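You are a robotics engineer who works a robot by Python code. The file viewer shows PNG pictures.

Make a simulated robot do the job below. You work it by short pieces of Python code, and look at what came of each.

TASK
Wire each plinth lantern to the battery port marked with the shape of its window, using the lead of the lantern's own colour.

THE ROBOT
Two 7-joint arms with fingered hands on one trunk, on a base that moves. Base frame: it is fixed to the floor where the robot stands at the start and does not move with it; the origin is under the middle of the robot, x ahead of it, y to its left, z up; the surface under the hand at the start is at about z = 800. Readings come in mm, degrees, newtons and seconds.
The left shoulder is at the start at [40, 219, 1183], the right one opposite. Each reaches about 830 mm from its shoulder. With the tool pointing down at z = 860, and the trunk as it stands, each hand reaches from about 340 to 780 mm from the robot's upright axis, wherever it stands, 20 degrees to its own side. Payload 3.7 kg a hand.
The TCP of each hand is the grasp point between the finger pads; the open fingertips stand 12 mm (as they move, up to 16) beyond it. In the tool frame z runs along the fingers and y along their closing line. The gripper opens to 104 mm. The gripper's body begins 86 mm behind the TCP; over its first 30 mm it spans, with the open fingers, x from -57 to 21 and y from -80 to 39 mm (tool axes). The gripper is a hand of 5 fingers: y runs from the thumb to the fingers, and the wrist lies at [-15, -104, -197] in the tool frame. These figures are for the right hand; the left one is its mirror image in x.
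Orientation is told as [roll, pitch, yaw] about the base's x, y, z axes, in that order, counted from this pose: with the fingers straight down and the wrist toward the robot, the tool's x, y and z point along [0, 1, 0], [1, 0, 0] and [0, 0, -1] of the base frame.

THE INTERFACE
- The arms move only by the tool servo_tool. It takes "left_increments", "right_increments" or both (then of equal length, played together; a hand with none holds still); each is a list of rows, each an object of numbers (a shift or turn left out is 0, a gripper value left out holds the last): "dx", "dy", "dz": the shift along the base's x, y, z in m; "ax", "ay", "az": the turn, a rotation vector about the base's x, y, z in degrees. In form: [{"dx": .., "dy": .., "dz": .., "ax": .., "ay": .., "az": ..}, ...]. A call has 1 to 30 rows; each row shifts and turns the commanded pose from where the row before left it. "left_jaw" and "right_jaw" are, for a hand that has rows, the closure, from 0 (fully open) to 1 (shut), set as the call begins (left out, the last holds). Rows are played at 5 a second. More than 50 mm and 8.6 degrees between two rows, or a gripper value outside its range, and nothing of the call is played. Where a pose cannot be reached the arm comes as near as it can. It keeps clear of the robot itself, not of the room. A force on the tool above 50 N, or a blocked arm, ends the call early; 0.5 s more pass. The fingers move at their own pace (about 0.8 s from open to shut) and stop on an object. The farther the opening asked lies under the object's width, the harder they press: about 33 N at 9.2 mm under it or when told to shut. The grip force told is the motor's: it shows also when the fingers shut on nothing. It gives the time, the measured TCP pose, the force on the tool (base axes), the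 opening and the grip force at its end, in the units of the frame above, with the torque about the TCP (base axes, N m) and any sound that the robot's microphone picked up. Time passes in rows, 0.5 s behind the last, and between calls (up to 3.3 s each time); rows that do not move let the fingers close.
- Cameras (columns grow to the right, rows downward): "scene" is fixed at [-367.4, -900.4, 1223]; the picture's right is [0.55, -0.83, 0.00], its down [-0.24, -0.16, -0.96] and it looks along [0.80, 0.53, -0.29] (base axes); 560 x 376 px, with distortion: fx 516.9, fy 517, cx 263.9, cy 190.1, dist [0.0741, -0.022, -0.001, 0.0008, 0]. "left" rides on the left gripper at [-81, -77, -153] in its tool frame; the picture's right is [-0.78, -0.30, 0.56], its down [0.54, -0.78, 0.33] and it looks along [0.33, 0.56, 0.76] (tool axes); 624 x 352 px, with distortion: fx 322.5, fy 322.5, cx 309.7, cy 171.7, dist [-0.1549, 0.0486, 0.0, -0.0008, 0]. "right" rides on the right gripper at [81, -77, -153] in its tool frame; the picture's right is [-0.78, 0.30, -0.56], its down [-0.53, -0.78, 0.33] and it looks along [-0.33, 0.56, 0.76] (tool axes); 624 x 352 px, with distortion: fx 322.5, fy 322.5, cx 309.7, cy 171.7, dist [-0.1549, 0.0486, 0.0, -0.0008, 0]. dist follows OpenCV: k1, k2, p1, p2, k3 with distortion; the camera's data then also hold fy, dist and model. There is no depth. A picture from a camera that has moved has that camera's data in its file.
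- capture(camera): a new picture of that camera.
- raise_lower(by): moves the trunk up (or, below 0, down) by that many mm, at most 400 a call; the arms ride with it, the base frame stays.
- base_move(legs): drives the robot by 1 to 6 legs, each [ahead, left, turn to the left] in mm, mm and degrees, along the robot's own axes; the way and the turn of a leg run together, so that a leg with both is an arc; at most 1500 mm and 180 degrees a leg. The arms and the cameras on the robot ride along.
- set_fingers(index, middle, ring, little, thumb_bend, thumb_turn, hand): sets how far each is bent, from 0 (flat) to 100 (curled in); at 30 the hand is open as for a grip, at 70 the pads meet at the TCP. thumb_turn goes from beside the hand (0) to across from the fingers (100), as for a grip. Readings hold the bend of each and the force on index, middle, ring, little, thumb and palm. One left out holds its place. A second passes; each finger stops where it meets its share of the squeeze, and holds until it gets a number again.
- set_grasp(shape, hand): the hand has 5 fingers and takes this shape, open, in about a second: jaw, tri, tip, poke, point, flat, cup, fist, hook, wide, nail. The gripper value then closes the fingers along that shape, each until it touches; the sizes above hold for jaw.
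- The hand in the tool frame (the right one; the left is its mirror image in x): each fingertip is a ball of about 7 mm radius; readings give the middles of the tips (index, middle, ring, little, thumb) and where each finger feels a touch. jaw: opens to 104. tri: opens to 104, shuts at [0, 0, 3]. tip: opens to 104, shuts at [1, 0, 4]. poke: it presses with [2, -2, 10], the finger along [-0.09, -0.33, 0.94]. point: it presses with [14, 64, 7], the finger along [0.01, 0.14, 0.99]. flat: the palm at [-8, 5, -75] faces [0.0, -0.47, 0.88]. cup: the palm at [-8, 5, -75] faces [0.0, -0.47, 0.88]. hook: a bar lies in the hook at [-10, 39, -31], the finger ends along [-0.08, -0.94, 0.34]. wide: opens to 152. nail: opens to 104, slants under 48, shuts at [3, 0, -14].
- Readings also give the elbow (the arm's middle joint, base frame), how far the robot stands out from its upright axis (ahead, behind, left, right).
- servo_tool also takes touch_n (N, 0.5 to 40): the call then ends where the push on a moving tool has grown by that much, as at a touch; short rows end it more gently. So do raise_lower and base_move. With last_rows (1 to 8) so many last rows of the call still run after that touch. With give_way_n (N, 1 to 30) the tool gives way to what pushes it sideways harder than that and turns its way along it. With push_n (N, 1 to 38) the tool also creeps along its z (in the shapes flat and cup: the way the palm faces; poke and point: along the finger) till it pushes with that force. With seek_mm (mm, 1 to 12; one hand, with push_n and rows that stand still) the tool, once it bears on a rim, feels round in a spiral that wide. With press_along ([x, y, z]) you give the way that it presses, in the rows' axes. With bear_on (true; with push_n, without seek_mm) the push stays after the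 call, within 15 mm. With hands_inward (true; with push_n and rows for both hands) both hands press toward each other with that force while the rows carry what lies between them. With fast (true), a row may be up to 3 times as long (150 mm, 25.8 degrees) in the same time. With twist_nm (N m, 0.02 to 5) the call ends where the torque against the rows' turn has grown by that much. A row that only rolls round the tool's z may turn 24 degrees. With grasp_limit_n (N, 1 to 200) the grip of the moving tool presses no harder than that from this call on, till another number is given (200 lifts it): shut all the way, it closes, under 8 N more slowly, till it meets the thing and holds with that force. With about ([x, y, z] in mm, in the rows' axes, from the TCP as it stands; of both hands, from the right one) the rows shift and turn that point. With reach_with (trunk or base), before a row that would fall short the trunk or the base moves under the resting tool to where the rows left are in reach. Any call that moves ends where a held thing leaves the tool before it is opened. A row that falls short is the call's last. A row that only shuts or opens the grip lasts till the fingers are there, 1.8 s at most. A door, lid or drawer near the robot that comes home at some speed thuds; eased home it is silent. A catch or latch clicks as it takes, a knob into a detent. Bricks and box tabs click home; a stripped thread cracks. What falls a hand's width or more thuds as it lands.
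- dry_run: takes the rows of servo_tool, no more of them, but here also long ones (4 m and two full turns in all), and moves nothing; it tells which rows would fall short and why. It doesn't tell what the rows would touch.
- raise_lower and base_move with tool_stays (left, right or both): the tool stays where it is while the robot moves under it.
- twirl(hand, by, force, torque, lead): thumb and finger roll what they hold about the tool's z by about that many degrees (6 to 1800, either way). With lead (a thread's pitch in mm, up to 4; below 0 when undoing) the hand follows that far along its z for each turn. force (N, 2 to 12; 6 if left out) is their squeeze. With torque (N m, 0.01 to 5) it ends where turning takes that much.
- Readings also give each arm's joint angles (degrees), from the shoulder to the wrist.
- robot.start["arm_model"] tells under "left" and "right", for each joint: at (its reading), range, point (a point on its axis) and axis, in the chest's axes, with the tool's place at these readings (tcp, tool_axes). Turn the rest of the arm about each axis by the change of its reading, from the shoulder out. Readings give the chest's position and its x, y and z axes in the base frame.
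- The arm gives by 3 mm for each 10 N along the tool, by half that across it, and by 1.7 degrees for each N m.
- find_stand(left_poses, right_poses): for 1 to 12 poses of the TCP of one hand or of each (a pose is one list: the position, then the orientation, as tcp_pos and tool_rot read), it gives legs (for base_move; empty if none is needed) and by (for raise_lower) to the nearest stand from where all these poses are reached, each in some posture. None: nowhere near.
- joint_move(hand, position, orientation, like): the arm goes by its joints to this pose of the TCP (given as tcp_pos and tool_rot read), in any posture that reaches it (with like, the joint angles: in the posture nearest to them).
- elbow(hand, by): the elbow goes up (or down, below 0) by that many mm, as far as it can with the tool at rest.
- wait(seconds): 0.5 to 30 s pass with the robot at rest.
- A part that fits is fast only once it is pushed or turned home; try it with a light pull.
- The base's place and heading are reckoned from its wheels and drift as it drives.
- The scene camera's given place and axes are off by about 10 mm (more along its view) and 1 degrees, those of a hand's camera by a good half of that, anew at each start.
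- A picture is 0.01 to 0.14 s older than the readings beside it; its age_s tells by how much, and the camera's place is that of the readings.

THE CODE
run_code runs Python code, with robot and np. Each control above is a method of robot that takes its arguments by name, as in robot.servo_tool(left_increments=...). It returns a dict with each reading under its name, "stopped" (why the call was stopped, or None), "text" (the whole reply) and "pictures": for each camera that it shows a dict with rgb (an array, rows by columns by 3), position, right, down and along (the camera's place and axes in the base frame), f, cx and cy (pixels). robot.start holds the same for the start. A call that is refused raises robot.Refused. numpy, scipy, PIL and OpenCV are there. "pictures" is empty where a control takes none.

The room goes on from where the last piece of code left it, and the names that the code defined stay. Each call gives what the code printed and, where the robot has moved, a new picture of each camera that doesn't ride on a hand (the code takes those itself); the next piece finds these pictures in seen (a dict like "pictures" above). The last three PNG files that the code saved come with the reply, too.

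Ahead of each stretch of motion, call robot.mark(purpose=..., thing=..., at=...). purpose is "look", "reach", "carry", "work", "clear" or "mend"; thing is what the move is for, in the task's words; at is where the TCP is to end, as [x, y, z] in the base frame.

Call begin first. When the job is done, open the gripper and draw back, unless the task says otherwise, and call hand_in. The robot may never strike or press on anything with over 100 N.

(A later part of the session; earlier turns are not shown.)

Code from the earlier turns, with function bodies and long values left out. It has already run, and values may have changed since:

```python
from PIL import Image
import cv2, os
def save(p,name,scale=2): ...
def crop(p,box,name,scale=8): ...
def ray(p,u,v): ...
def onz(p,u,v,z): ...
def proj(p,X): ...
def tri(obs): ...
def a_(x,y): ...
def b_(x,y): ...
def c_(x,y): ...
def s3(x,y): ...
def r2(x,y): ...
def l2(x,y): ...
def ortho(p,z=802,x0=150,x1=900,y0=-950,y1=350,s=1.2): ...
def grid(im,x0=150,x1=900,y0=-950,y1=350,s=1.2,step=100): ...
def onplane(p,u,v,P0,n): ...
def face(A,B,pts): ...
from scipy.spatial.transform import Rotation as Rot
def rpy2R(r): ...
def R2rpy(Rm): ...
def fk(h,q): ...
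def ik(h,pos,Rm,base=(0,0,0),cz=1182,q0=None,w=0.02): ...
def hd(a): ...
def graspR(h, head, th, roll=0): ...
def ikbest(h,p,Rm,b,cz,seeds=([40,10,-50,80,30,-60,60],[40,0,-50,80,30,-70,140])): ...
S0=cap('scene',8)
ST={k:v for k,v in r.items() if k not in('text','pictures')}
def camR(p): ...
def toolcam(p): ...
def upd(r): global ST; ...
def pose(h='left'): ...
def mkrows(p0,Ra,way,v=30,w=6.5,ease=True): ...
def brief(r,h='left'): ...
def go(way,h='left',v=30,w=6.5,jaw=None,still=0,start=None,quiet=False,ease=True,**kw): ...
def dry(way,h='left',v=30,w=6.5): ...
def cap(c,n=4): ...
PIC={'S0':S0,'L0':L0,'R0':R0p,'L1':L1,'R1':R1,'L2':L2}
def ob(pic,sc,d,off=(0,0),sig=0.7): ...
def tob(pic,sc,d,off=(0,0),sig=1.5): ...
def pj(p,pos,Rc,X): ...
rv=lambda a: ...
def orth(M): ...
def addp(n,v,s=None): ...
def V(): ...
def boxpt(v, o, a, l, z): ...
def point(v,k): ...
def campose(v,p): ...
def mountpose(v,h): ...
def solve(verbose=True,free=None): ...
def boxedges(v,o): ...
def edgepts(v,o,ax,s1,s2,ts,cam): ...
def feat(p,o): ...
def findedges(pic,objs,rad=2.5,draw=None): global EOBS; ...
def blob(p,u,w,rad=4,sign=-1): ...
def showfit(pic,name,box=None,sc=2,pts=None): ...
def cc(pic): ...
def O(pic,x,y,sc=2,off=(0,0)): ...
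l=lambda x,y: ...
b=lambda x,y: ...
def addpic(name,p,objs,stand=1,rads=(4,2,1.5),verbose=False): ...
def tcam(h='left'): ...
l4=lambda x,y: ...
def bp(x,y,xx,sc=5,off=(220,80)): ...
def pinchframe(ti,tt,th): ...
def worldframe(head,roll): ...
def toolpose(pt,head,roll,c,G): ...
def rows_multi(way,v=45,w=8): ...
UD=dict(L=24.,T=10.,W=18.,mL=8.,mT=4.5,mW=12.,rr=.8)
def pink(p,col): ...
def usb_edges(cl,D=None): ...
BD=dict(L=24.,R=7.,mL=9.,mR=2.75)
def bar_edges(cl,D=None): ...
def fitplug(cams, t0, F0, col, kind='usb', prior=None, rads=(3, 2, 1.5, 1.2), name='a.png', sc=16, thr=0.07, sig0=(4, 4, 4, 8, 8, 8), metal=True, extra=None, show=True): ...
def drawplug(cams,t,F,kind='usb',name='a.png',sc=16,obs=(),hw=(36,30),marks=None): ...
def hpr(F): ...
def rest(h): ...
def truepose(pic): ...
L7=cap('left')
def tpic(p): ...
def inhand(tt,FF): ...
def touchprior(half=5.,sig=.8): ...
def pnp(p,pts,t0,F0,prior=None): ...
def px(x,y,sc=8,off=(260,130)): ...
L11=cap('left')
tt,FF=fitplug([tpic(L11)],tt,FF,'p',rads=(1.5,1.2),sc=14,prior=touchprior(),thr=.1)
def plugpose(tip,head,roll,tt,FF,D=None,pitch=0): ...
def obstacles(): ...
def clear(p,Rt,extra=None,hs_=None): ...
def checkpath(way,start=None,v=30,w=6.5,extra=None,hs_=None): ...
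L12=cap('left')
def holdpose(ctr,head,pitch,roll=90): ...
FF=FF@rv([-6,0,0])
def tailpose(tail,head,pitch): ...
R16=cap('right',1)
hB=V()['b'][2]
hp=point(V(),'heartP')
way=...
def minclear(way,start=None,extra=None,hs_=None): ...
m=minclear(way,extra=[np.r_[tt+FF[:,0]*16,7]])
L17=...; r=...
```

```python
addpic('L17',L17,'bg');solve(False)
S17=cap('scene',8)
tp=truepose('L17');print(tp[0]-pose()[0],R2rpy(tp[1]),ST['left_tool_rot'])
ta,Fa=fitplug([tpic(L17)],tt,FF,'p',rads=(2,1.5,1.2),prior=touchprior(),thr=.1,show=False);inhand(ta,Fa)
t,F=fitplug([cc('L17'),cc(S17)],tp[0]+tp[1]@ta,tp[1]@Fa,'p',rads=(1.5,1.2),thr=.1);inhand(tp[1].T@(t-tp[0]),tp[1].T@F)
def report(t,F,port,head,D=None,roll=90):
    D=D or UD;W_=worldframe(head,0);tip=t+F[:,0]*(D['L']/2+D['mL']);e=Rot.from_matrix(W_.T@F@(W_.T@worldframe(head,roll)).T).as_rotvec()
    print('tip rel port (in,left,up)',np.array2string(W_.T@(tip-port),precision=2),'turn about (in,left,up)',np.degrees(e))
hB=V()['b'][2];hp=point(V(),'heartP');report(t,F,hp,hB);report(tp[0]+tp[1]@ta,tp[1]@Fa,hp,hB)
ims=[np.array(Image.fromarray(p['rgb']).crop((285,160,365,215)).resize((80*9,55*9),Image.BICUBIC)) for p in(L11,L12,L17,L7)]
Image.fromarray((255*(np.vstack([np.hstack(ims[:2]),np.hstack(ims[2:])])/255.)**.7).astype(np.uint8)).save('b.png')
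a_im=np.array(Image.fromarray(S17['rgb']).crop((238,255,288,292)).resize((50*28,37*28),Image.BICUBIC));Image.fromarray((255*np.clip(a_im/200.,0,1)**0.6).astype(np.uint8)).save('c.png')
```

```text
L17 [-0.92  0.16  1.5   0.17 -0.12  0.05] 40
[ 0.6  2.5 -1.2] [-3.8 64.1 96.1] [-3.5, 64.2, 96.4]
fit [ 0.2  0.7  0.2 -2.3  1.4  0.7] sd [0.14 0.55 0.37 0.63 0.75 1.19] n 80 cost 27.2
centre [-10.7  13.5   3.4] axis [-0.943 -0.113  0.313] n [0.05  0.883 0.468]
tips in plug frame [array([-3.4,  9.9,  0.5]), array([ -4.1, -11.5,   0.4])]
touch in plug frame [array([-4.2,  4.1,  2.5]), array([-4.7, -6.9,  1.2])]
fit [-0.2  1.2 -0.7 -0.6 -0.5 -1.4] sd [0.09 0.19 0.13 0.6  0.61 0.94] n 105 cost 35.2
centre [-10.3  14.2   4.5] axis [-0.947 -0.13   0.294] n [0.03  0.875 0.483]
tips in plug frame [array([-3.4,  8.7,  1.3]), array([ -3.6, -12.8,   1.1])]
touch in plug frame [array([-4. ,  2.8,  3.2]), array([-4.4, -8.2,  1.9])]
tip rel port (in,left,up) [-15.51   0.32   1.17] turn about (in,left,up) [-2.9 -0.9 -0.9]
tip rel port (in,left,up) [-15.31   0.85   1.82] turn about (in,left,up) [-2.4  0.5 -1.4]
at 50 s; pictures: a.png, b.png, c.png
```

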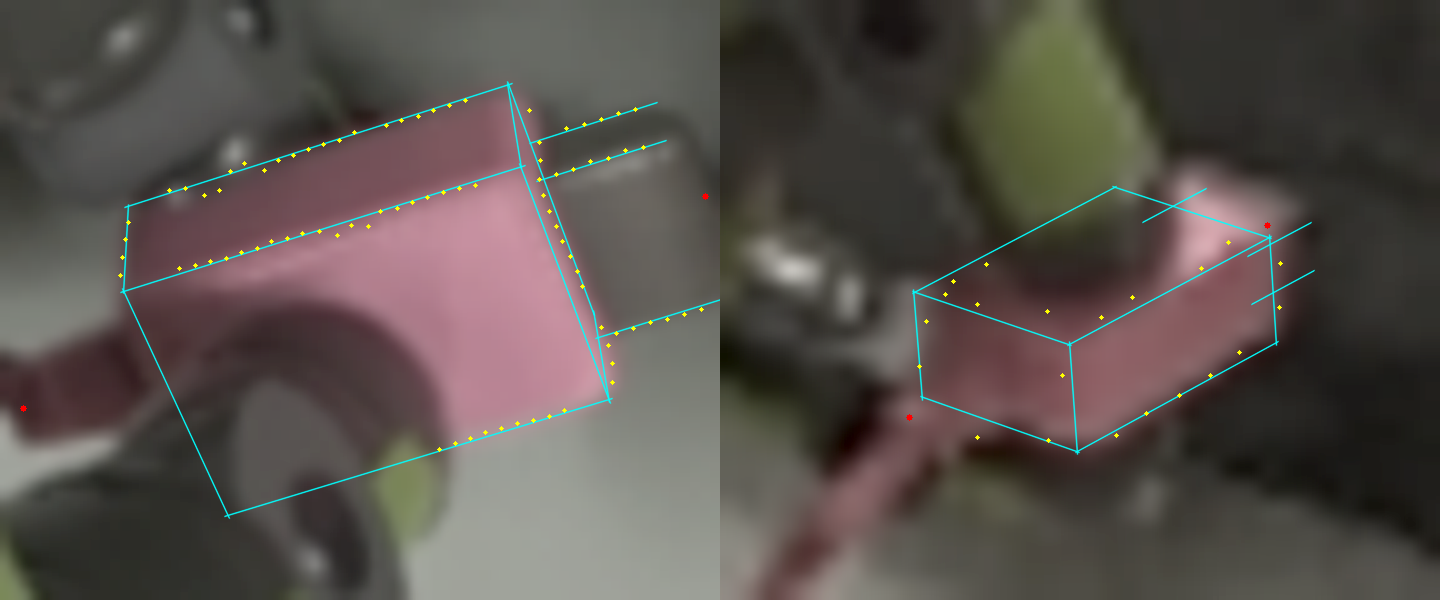

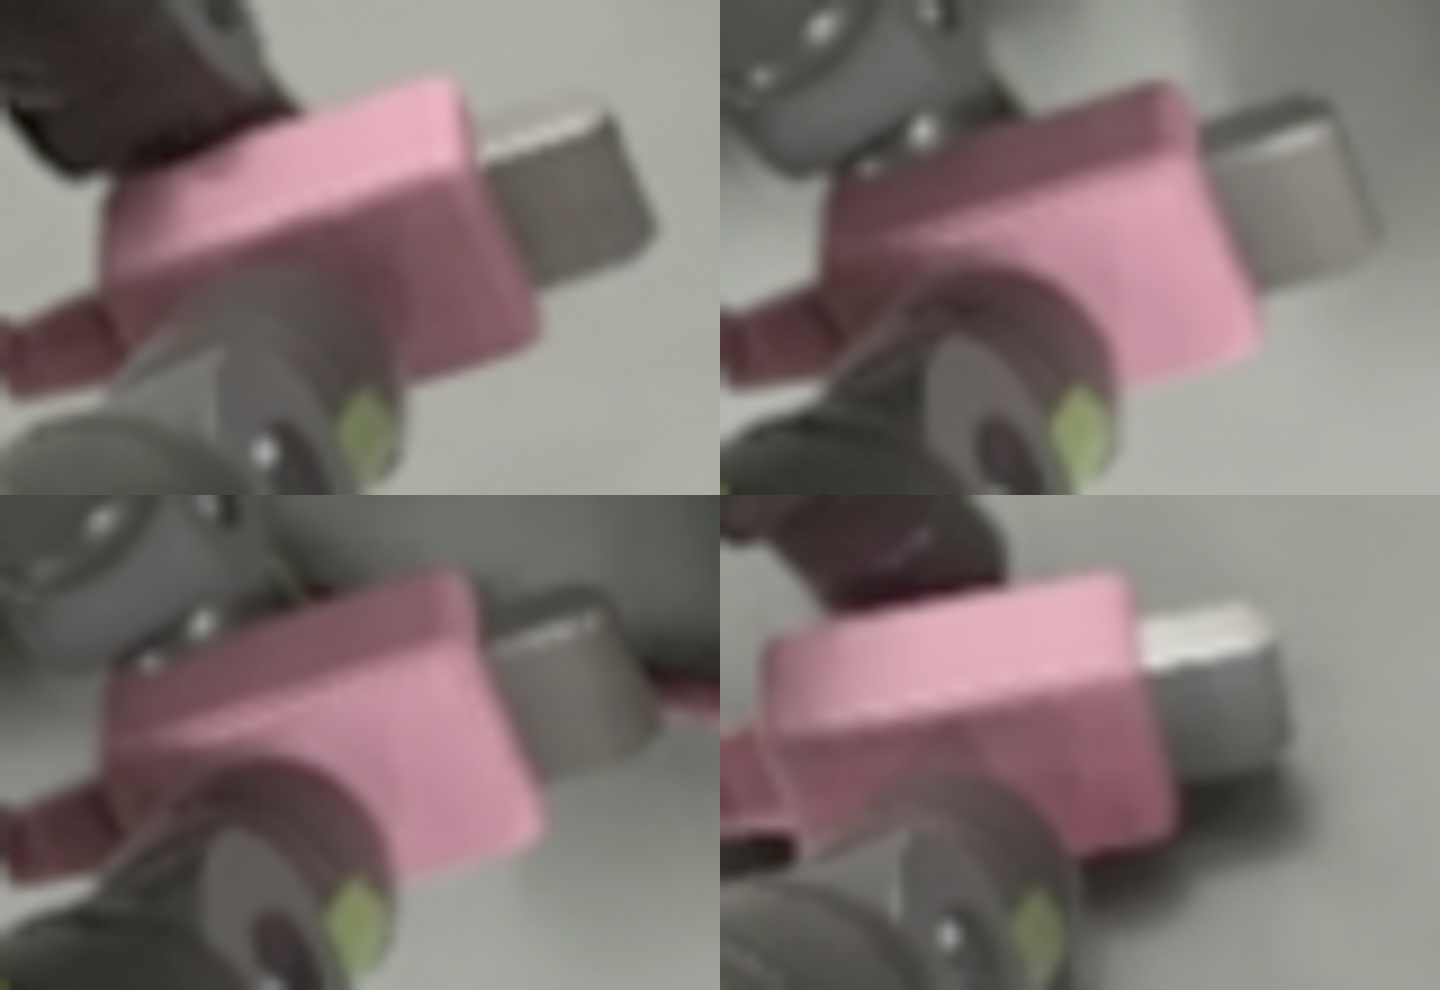

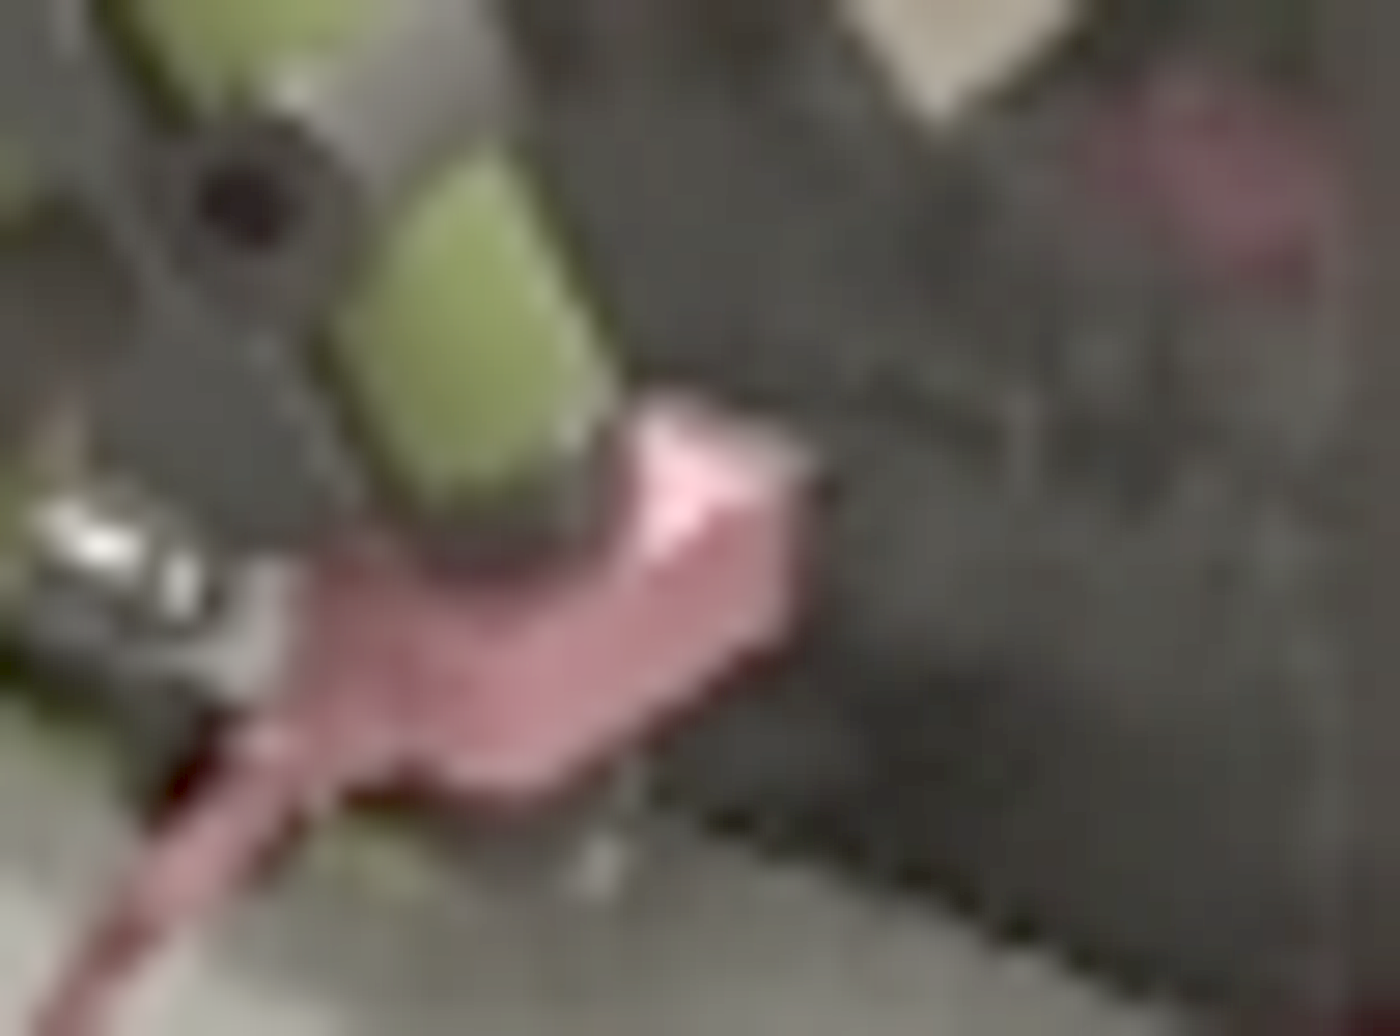

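```python
def relmove(d,head,steps,h='left',turn=None,still=0,quiet=False,**kw):
    # d: list of (in,left,up) legs in mm; steps: rows for each leg
    W_=worldframe(head,0);rows=[]
    for i,(x,n) in enumerate(zip(d,steps)):
        x=W_@np.array(x,float)/1000/n;a_=np.zeros(3) if turn is None or turn[i] is None else W_@np.array(turn[i],float)/n
        rows+=[dict(dx=float(x[0]),dy=float(x[1]),dz=float(x[2]),ax=float(a_[0]),ay=float(a_[1]),az=float(a_[2]))]*n
    rows+=[dict(dx=0.)]*still
    p0=pose(h)[0];r=upd(robot.servo_tool(**{h+'_increments':rows},**kw))
    if not quiet:
        brief(r,h);print('   moved (in,left,up)',np.array2string(W_.T@(pose(h)[0]-p0),precision=1),'force',np.array2string(W_.T@np.array(r.get(h+'_mean force',r[h+'_wrist_force'])),precision=1))
    return r
robot.mark(purpose='work',thing='pink lead, flat plug into the heart port',at=(pose()[0]+24*hd(hB)).tolist())
r=relmove([[9,-.5,-1.4],[10,0,0]],hB,[3,7],touch_n=3,still=0)
L18=cap('left');S18=cap('scene',6)
addpic('L18',L18,'bg');tp=truepose('L18')
ta,Fa=fitplug([tpic(L18)],ta,Fa,'p',rads=(2,1.5,1.2),prior=touchprior(),thr=.1,show=False);inhand(ta,Fa)
t,F=fitplug([cc('L18'),cc(S18)],tp[0]+tp[1]@ta,tp[1]@Fa,'p',rads=(1.5,1.2),thr=.1);report(t,F,hp,hB)
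crop(S18,(235,250,295,295),'b.png',22)
```

```text
t 52.8 stopped: stopped in row 10 (left hand): the force on the tool changed by as much as was asked; the commanded pose now lies on the row's line, as far along as the tool got
   tcp_pos [285.2, -473.2, 845.9]
   tool_rot [-3.3, 64.1, 96.4]
   wrist_force [-1.5, 0.4, -1.2]
   moment [-0.02, 0.02, 0.02]
   opening 5.6
   grasp_force 8.3
   finger forces [8.9, 0.0, 0.0, 0.1, 8.0, 0.0]
   fingertips [[-7.2, 22.9, 6.6], [9.1, -4.2, -48.0], [24.4, -7.4, -55.6], [35.6, -8.4, -62.4], [-7.6, 4.0, -3.6]]
   joint angles [10.2, 28.4, -33.3, 129.3, 42.0, -91.5, 160.3]
   elbow [100.4, -126.0, 905.3]
   left_touch [[-7.4, 19.2, 2.0], None, None, None, [-6.7, 9.4, -2.2]]
   left joints allow a turn about the tool's z of [360.0, -40.0]
   stopped in row 10 (left hand) the force on the tool changed by as much as was asked; the commanded pose now lies on the row's line, as far along as the tool got
   moved (in,left,up) [14.2  0.2 -2. ] force [-1.5  0.2 -1.2]
L18 [-0.02  0.82 -0.34  0.06 -0.14 -0.  ] 48
fit [-0.1  0.7 -0.   0.3 -3.7 -1.8] sd [0.09 0.57 0.34 0.75 0.58 1.03] n 73 cost 30.2
centre [-10.6  14.1   3.7] axis [-0.963 -0.111  0.245] n [0.019 0.881 0.472]
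tips in plug frame [array([-3.5,  9.2,  0.7]), array([ -3.6, -12.3,   0.7])]
touch in plug frame [array([-4.1,  3.7,  2.9]), array([-4.7, -6.9,  1.8])]
fit [ 0.  -0.  -0.  -0.5 -0.1 -0.1] sd [0.07 0.19 0.13 0.72 0.51 0.82] n 92 cost 34.3
tip rel port (in,left,up) [0.7  0.59 0.43] turn about (in,left,up) [-2.6 -1.2  2.4]
at 53 s; pictures: scene, a.png, b.png
```

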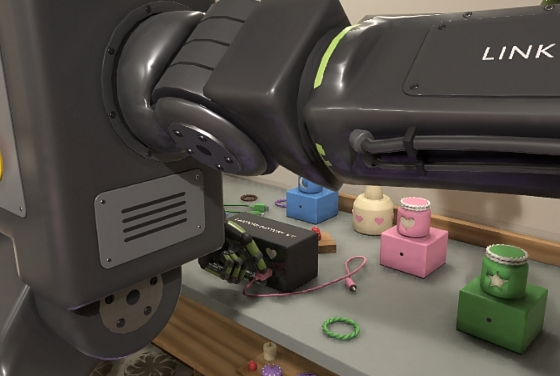

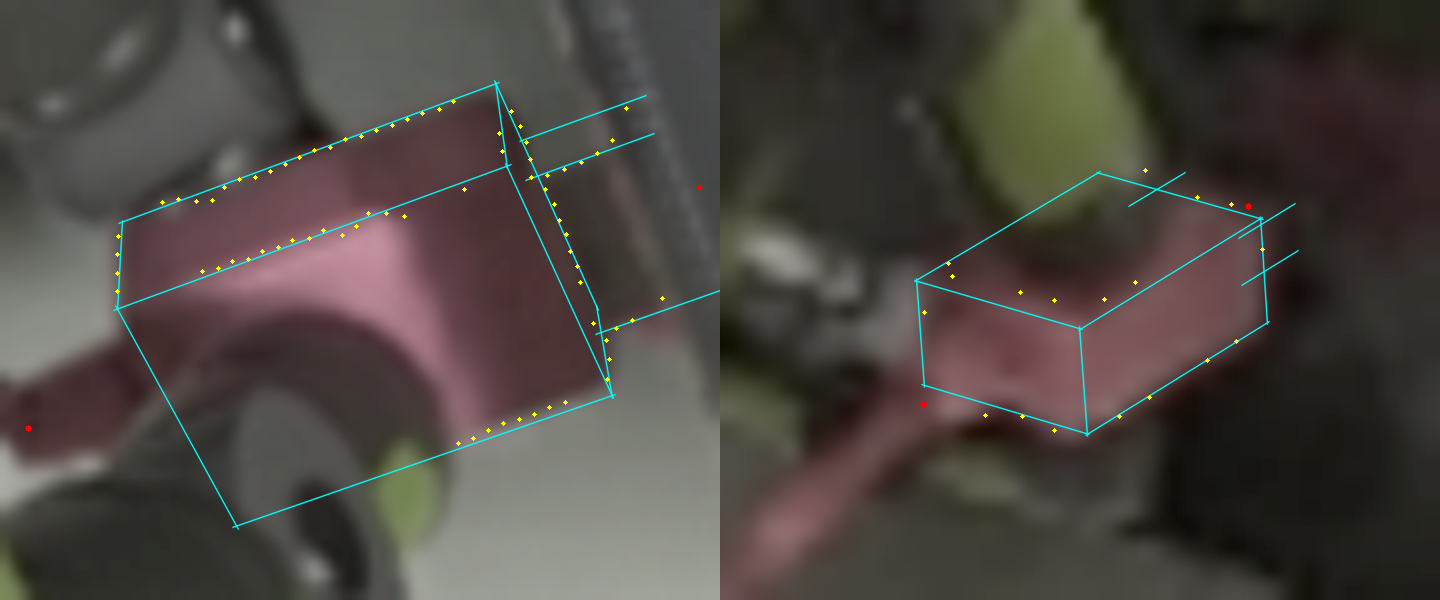

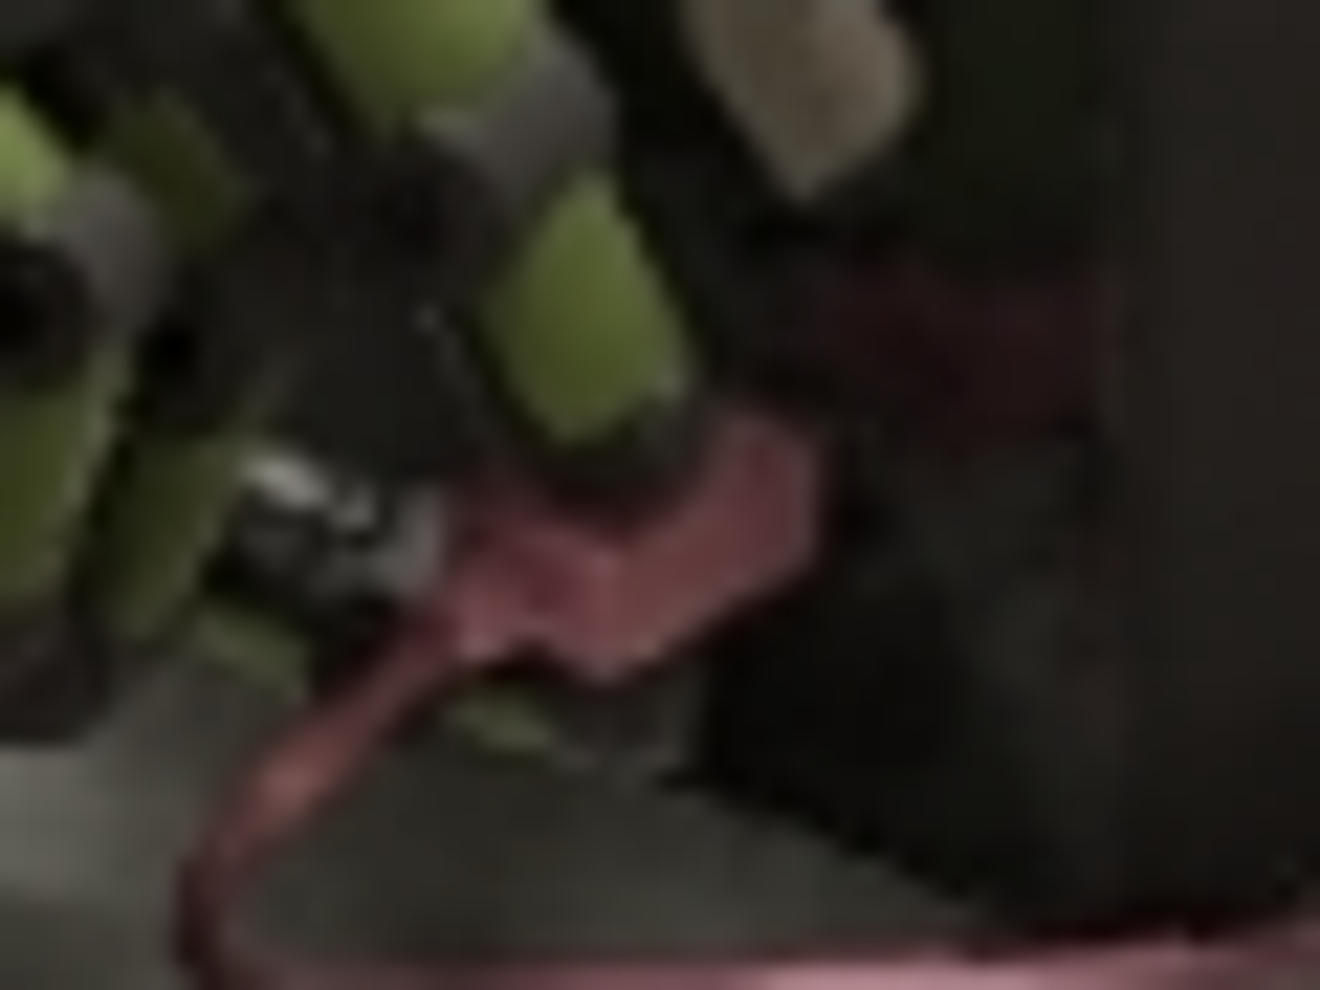

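```python
def measure(name,col,kind,port,head,objs,ta,Fa,scene=True,rads=(2,1.5,1.2),metal=True,extra=None):
    Lp=cap('left');addpic(name,Lp,objs);tp=truepose(name)
    pr=touchprior() if ST.get('left_touch') and ST['left_touch'][0] is not None and ST['left_touch'][4] is not None else None
    ta,Fa=fitplug([tpic(Lp)],ta,Fa,col,kind,rads=rads,prior=pr,thr=.1,show=not scene,metal=metal,sig0=(3,1,1,3,6,6));inhand(ta,Fa)
    t,F=tp[0]+tp[1]@ta,tp[1]@Fa;D=UD if kind=='usb' else BD
    if kind=='usb':report(t,F,port,head,D)
    else: reportb(t,F,port,head)
    if scene:
        Sp=cap('scene',6);t,F=fitplug([cc(name),cc(Sp)],t,F,col,kind,rads=(1.5,1.2),thr=.1,metal=metal)
        if kind=='usb':report(t,F,port,head,D)
        else: reportb(t,F,port,head)
    return ta,Fa,t,F
def reportb(t,F,port,head):
    W_=worldframe(head,0);tip=t+F[:,0]*(BD['L']/2+BD['mL']);a_=W_.T@F[:,0]
    print('tip rel port (in,left,up)',np.array2string(W_.T@(tip-port),precision=2),'axis yaw, pitch',np.degrees([np.arctan2(a_[1],a_[0]),np.arcsin(a_[2])]))
r=relmove([[.5,.8,-.7],[5,0,0]],hB,[2,6],touch_n=5,still=2)
ta,Fa,t,F=measure('L19','p','usb',hp,hB,'bg',ta,Fa,metal=False)
```

```text
t 55.0 stopped: None
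   tcp_pos [288.6, -473.2, 846.3]
   tool_rot [-2.8, 64.1, 96.8]
   wrist_force [-6.1, 0.6, -0.2]
   moment [0.02, 0.1, 0.07]
   opening 5.3
   grasp_force 9.1
   finger forces [8.9, 0.0, 0.0, 0.1, 8.8, 0.0]
   fingertips [[-6.6, 21.5, 6.1], [9.1, -4.2, -48.0], [24.4, -7.4, -55.6], [35.6, -8.4, -62.4], [-5.8, 4.2, -3.8]]
   joint angles [10.5, 28.4, -33.1, 128.5, 42.5, -91.4, 159.8]
   elbow [98.2, -122.0, 906.9]
   left_mean force [-5.62, 0.7, -0.56]
   left_touch [[-6.5, 19.0, 1.0], None, None, None, [-6.8, 10.0, -2.0]]
   right_mean force [-0.1, -0.35, 0.24]
   left joints allow a turn about the tool's z of [360.0, -40.0]
   moved (in,left,up) [3.4 0.5 0.4] force [-5.7 -0.1 -0.6]
L19 [ 1.29  0.82 -0.27  0.07 -0.16 -0.06] 46
fit [-1.4 -0.1 -0.3 -1.   3.1  0.6] sd [0.13 0.47 0.29 0.79 0.65 1.17] n 60 cost 27.1
centre [-9.1 14.1  3.6] axis [-0.947 -0.127  0.296] n [0.034 0.874 0.484]
tips in plug frame [array([-2.6,  7.8,  0.6]), array([ -4.1, -12.1,   0.4])]
touch in plug frame [array([-3.9,  3.2,  3.6]), array([-3.4, -6.2,  2. ])]
tip rel port (in,left,up) [ 1.23 -0.17 -1.4 ] turn about (in,left,up) [-3.  -0.4 -1. ]
fit [-0.1  0.2 -0.1 -0.5 -0.1 -0.6] sd [0.07 0.2  0.13 0.78 0.59 0.95] n 78 cost 30.3
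tip rel port (in,left,up) [ 1.17 -0.26 -1.34] turn about (in,left,up) [-3.5 -1.  -0.9]
at 55 s; pictures: scene, a.png
```

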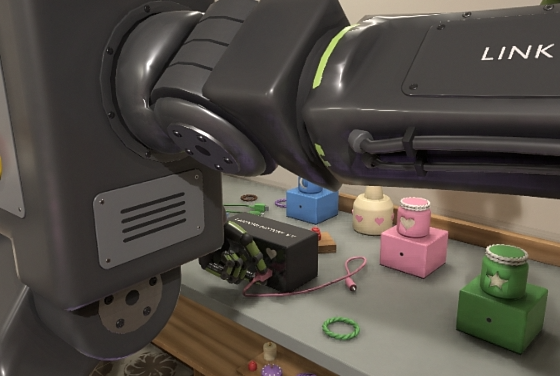

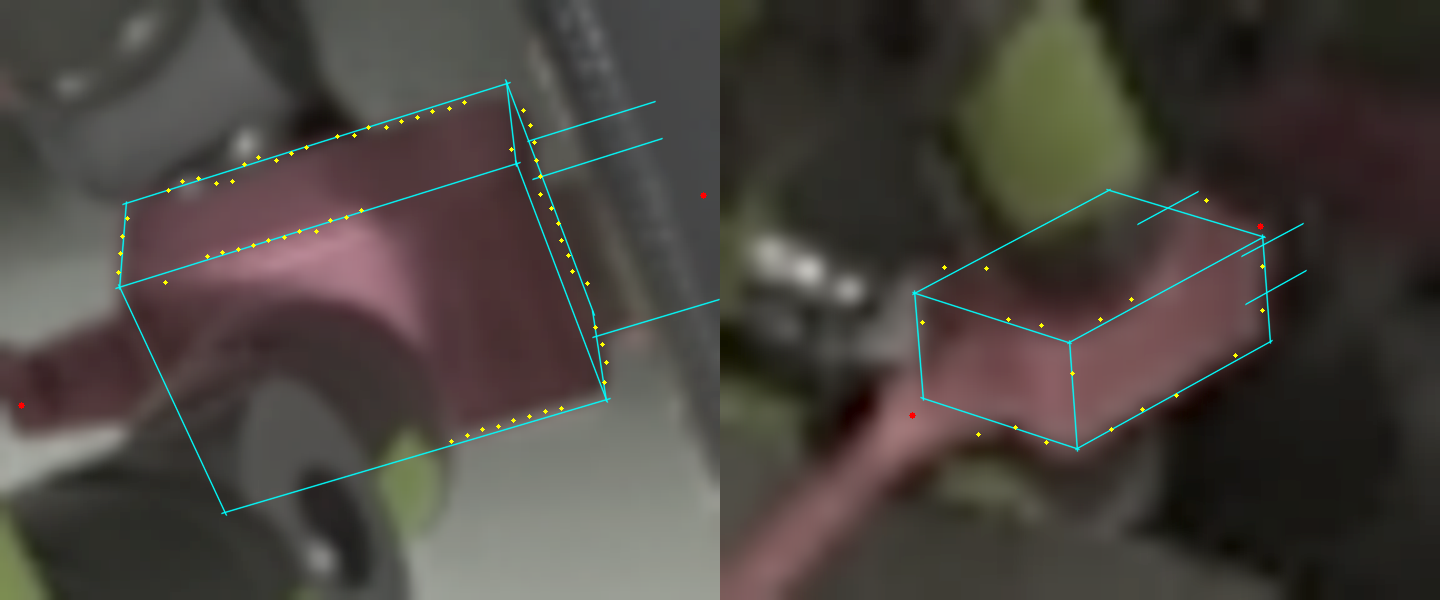

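```python
S19=cap('scene',10)
def sview(ps,box,sc,name,marks=None,gain=150,gam=.7):
    ims=[]
    for p in ps:
        a_=np.array(Image.fromarray(p['rgb']).crop(box).resize(((box[2]-box[0])*sc,(box[3]-box[1])*sc),Image.BICUBIC));a_=(255*np.clip(a_/gain,0,1)**gam).astype(np.uint8)
        if marks is not None:
            for poly in marks:
                q=cc(p);uv=pj(q,q['position'],camR(q),np.array(poly));uv=((uv+.5-box[:2])*sc-.5)
                cv2.polylines(a_,[np.round(uv*16).astype(np.int32)],True,(0,255,255),1,cv2.LINE_AA,4)
        ims.append(a_)
    if len(ims)==1: Image.fromarray(ims[0]).save(name);return
    while len(ims)%2: ims.append(ims[-1]*0)
    Image.fromarray(np.vstack([np.hstack(ims[i:i+2]) for i in range(0,len(ims),2)])).save(name)
W_=worldframe(hB,0)
rect=lambda c_,d,w,h:[c_+W_@[d,s1*w/2,s2*h/2] for s1,s2 in[(1,1),(-1,1),(-1,-1),(1,-1)]]
sview([S0,S17,S18,S19],(250,258,282,284),23,'b.png',[rect(hp,0,12,4.5),rect(hp,-8,18,10)])
sview([PIC['L18'],PIC['L19']],(300,140,400,240),7,'c.png',[rect(hp,0,12,4.5),rect(hp,-8,18,10)])
```

```text
at 55 s; pictures: b.png, c.png
```

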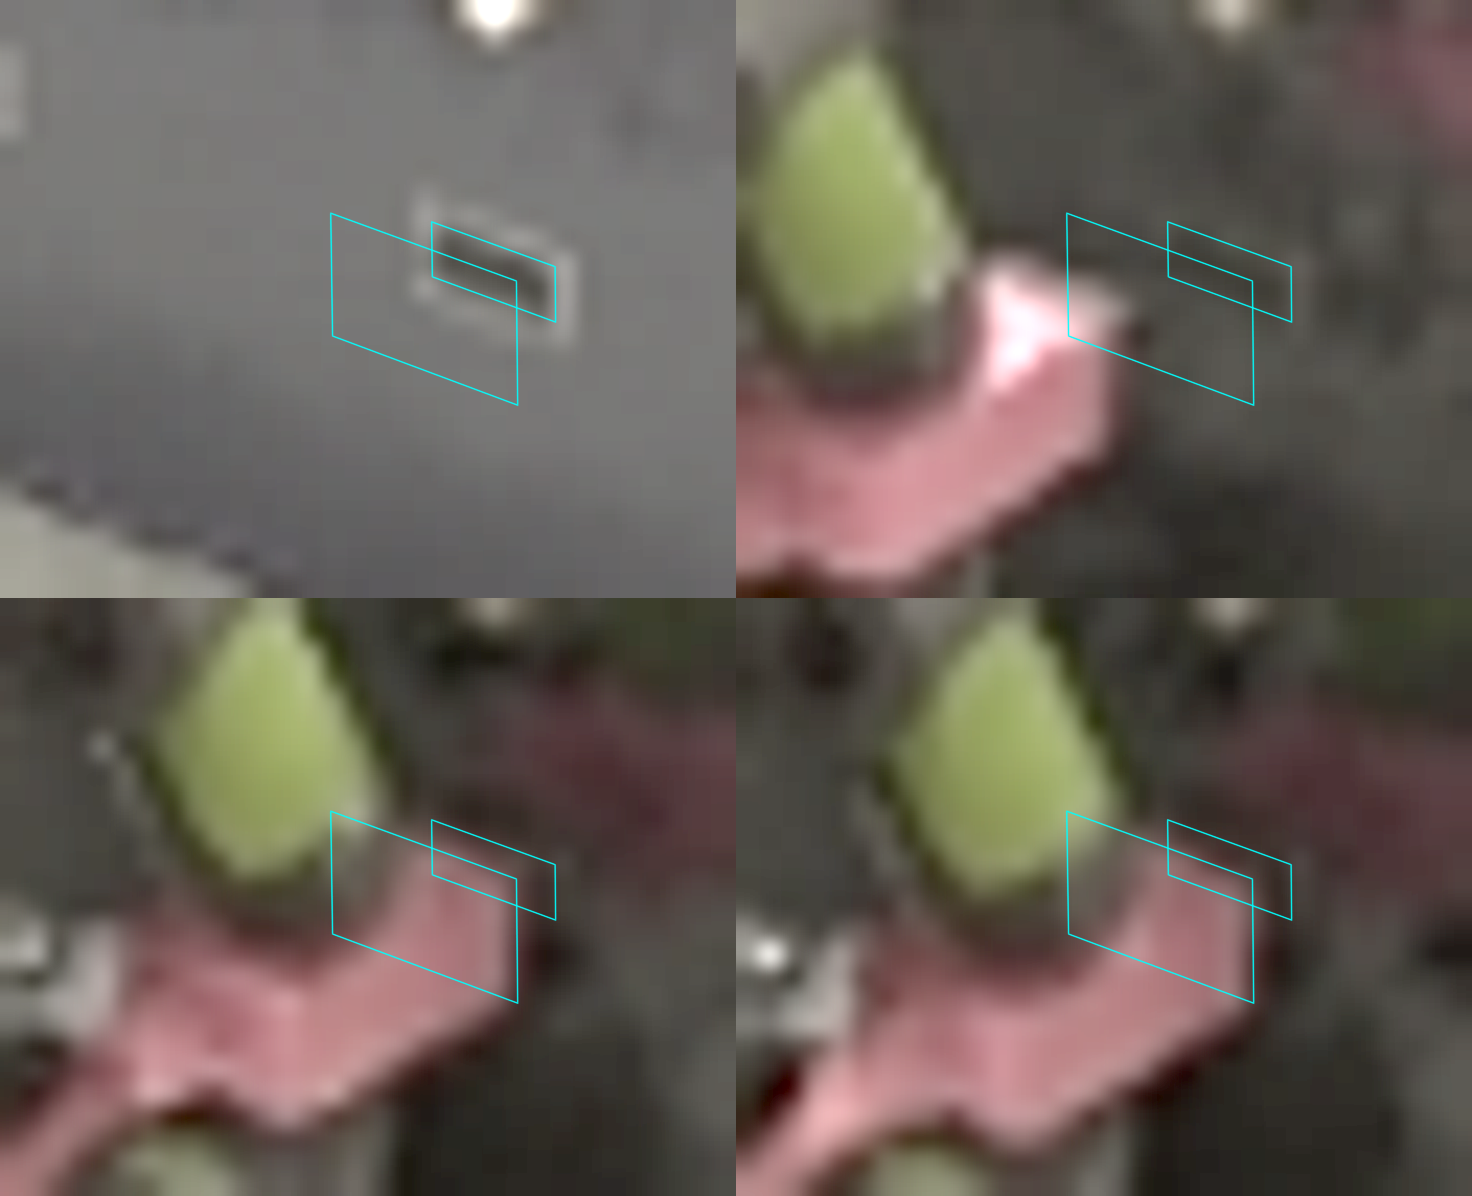

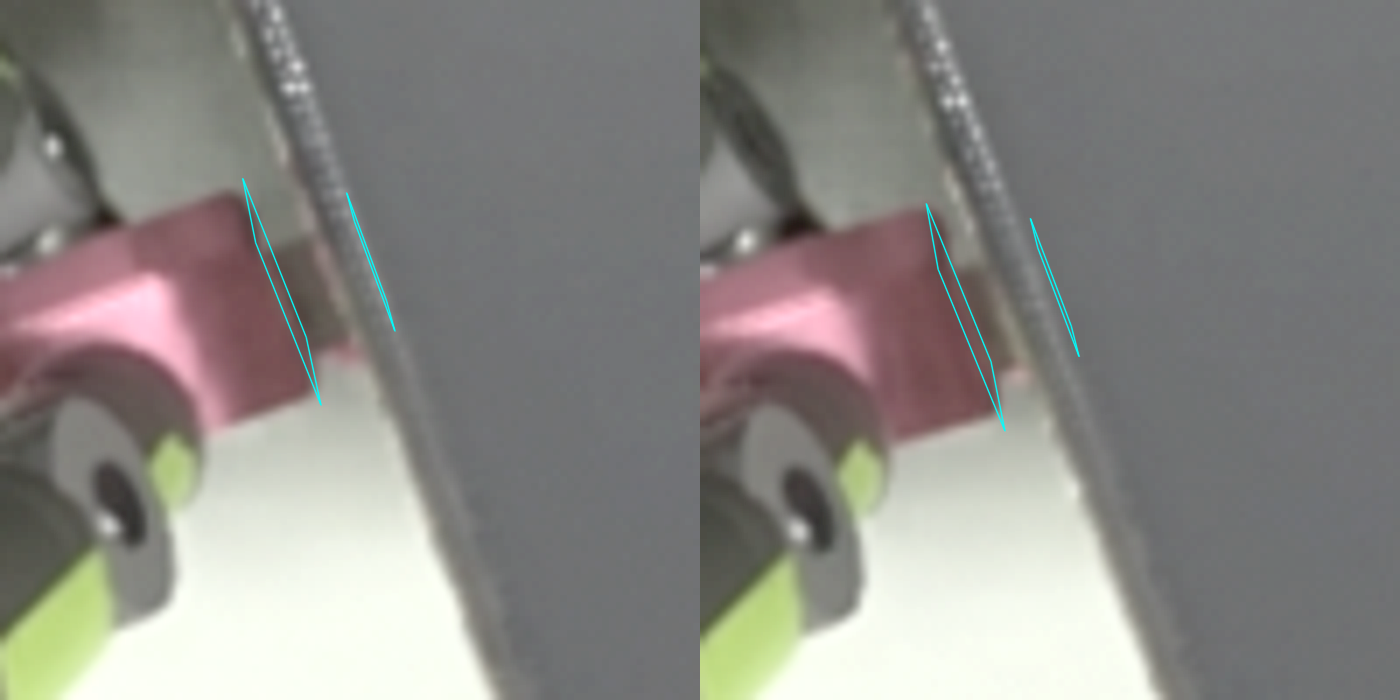

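```python
r=relmove([[9,0,.3]],hB,[12],touch_n=5,still=2)
print([l_ for l_ in r['text'].split('\n') if not l_.startswith(('left_','right_'))])
ta,Fa,t,F=measure('L20','p','usb',hp,hB,'bg',ta,Fa,metal=False,rads=(3,2,1.5,1.2))
S20=cap('scene',6);sview([S19,S20],(240,250,300,296),12,'b.png',[rect(hp,0,12,4.5),rect(hp,-8,18,10)])
```

```text
t 58.0 stopped: stopped in row 12 (left hand): the force on the tool changed by as much as was asked; the commanded pose now lies on the row's line, as far along as the tool got
   tcp_pos [292.9, -472.4, 847.4]
   tool_rot [-1.8, 63.9, 97.6]
   wrist_force [-5.0, 1.2, -0.8]
   moment [-0.01, 0.08, -0.01]
   opening 5.2
   grasp_force 9.7
   finger forces [9.6, 0.1, 0.0, 0.0, 9.2, 0.0]
   fingertips [[-6.7, 22.2, 6.3], [9.1, -4.2, -48.0], [24.4, -7.4, -55.6], [35.6, -8.4, -62.4], [-4.0, 5.0, -4.9]]
   joint angles [11.4, 28.0, -32.8, 127.6, 43.3, -92.1, 159.6]
   elbow [106.3, -124.4, 907.1]
   left_touch [[-7.8, 20.4, 1.7], None, None, None, [-5.3, 9.0, -3.0]]
   left joints allow a turn about the tool's z of [360.0, -40.0]
   stopped in row 12 (left hand) the force on the tool changed by as much as was asked; the commanded pose now lies on the row's line, as far along as the tool got
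   moved (in,left,up) [4.1 1.4 1.1] force [-5.1  0.5 -0.8]
['time: 58.0', "left joints allow a turn about the tool's z of: [360.0, -40.0]", 'trunk travel left (down, up): [-420.0, 51.0]', 'robot x, y, heading: [-65.3, -462.2, -9.4]', 'stands out: [419.0, 331.0, 432.0, 604.0]', 'chest position: [-66.5, -461.4, 1182.9]', 'chest axes: [[0.9866, -0.163, 0.0003], [0.163, 0.9866, 0.0011], [-0.0004, -0.0011, 1.0]]', "stopped in row 12 (left hand): the force on the tool changed by as much as was asked; the commanded pose now lies on the row's line, as far along as the tool got"]
L20 [ 1.15  0.04 -0.18  0.21 -0.15 -0.06] 44
fit [0.  0.1 0.2 8.1 2.9 3. ] sd [2.95 0.57 0.38 1.11 3.18 4.5 ] n 27 cost 13.2
centre [-9.2 14.3  3.5] axis [-0.928 -0.1    0.36 ] n [0.033 0.937 0.348]
tips in plug frame [array([-2.1,  8.5, -0.7]), array([ -6.9, -11.4,   2.2])]
touch in plug frame [array([-2.6,  5.2,  3. ]), array([-5.5, -7.1,  2.4])]
tip rel port (in,left,up) [ 6.04 -0.59 -2.12] turn about (in,left,up) [ 5.2  2.9 -3.9]
fit [-2.6 -0.1  0.2  1.6 -1.6 -3.7] sd [0.22 0.28 0.25 1.06 2.1  2.44] n 49 cost 18.1
tip rel port (in,left,up) [ 3.47  0.24 -0.43] turn about (in,left,up) [ 6.7 -0.9 -2.5]
at 58 s; pictures: scene, a.png, b.png
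```

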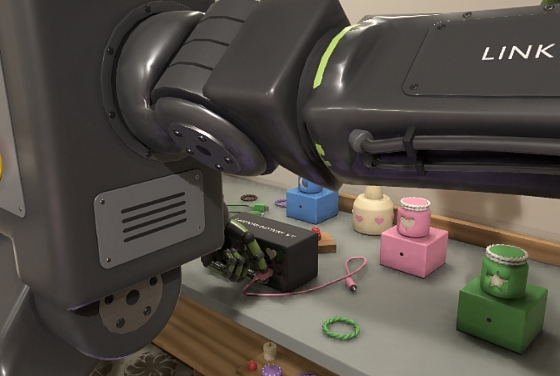

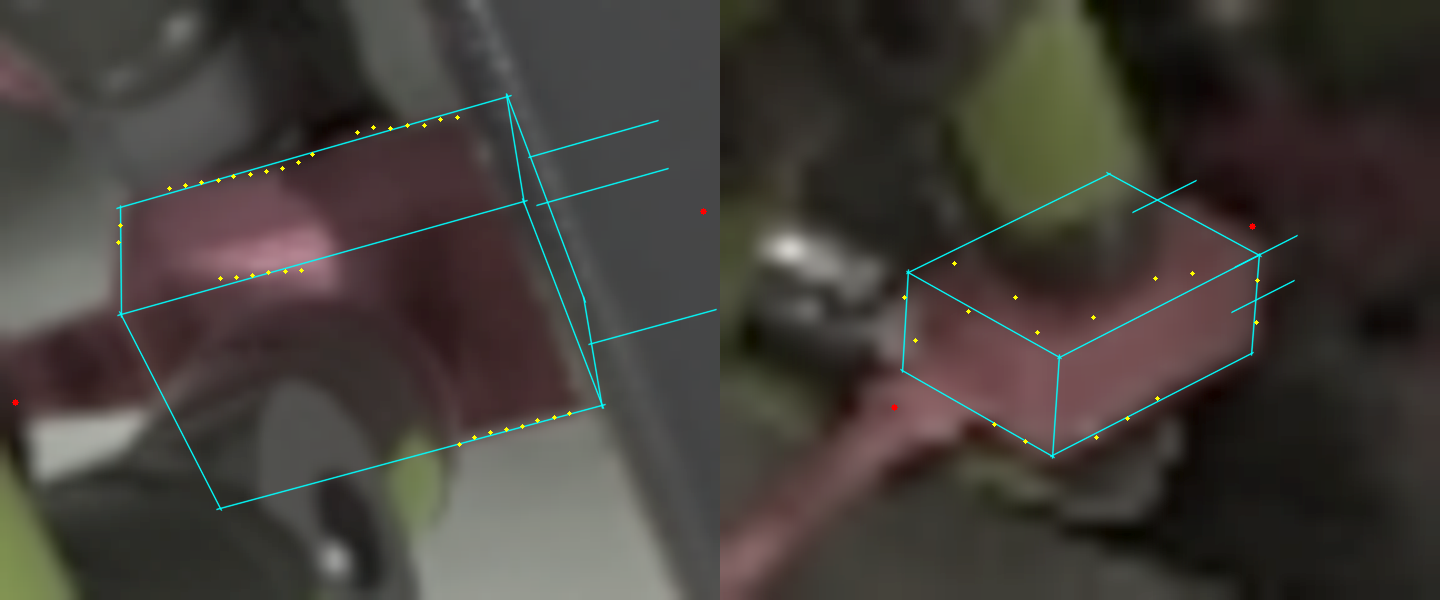

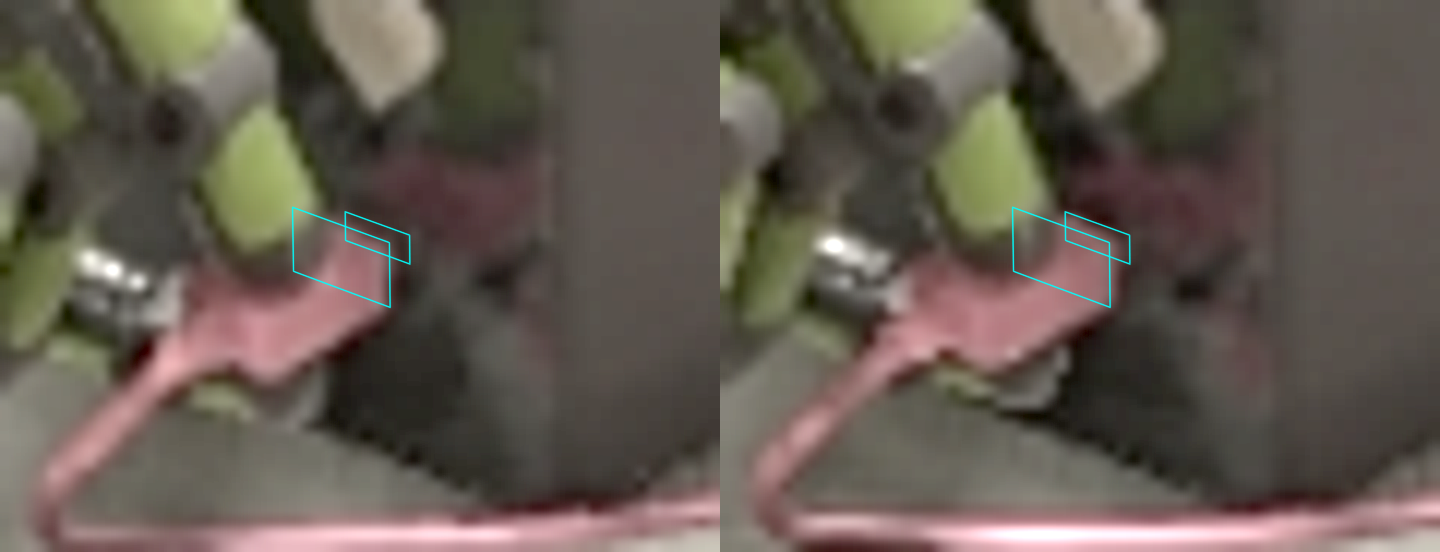

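```python
def shift(pa,pb,box):
    A=pa['rgb'].astype(np.float32).mean(2)[box[1]:box[3],box[0]:box[2]];B=pb['rgb'].astype(np.float32).mean(2)[box[1]:box[3],box[0]:box[2]]
    M=np.eye(2,3,dtype=np.float32);cc_,M=cv2.findTransformECC(A,B,M,cv2.MOTION_TRANSLATION,(3,100,1e-6),None,1);return np.round(M[:,2].astype(float),2).tolist(),round(cc_,3)
for nm,box in {'text':(230,212,305,245),'right':(300,244,328,280),'pink':(378,195,450,280),'green':(452,240,552,358)}.items(): print(nm,shift(S0,S17,box),shift(S0,S19,box),shift(S0,S20,box))
sview([PIC['L18'],PIC['L19'],PIC['L20']],(270,140,370,235),7,'c.png',[rect(hp,-8,18,10)+rect(hp,-33,18,10)[::-1]],gain=110)
sview([S19,S20],(243,262,277,290),21,'b.png',gain=130)
```

```text
text ([0.09, 0.1], 0.834) ([0.1, 0.02], 0.798) ([0.07, -0.0], 0.786)
right ([-0.04, 0.09], 0.995) ([-0.04, 0.09], 0.996) ([-0.03, 0.08], 0.995)
pink ([-0.03, -0.02], 0.957) ([-0.03, -0.03], 0.955) ([-0.02, -0.02], 0.956)
green ([-0.03, -0.1], 0.842) ([-0.03, -0.11], 0.839) ([-0.05, -0.08], 0.84)
at 58 s; pictures: c.png, b.png
```

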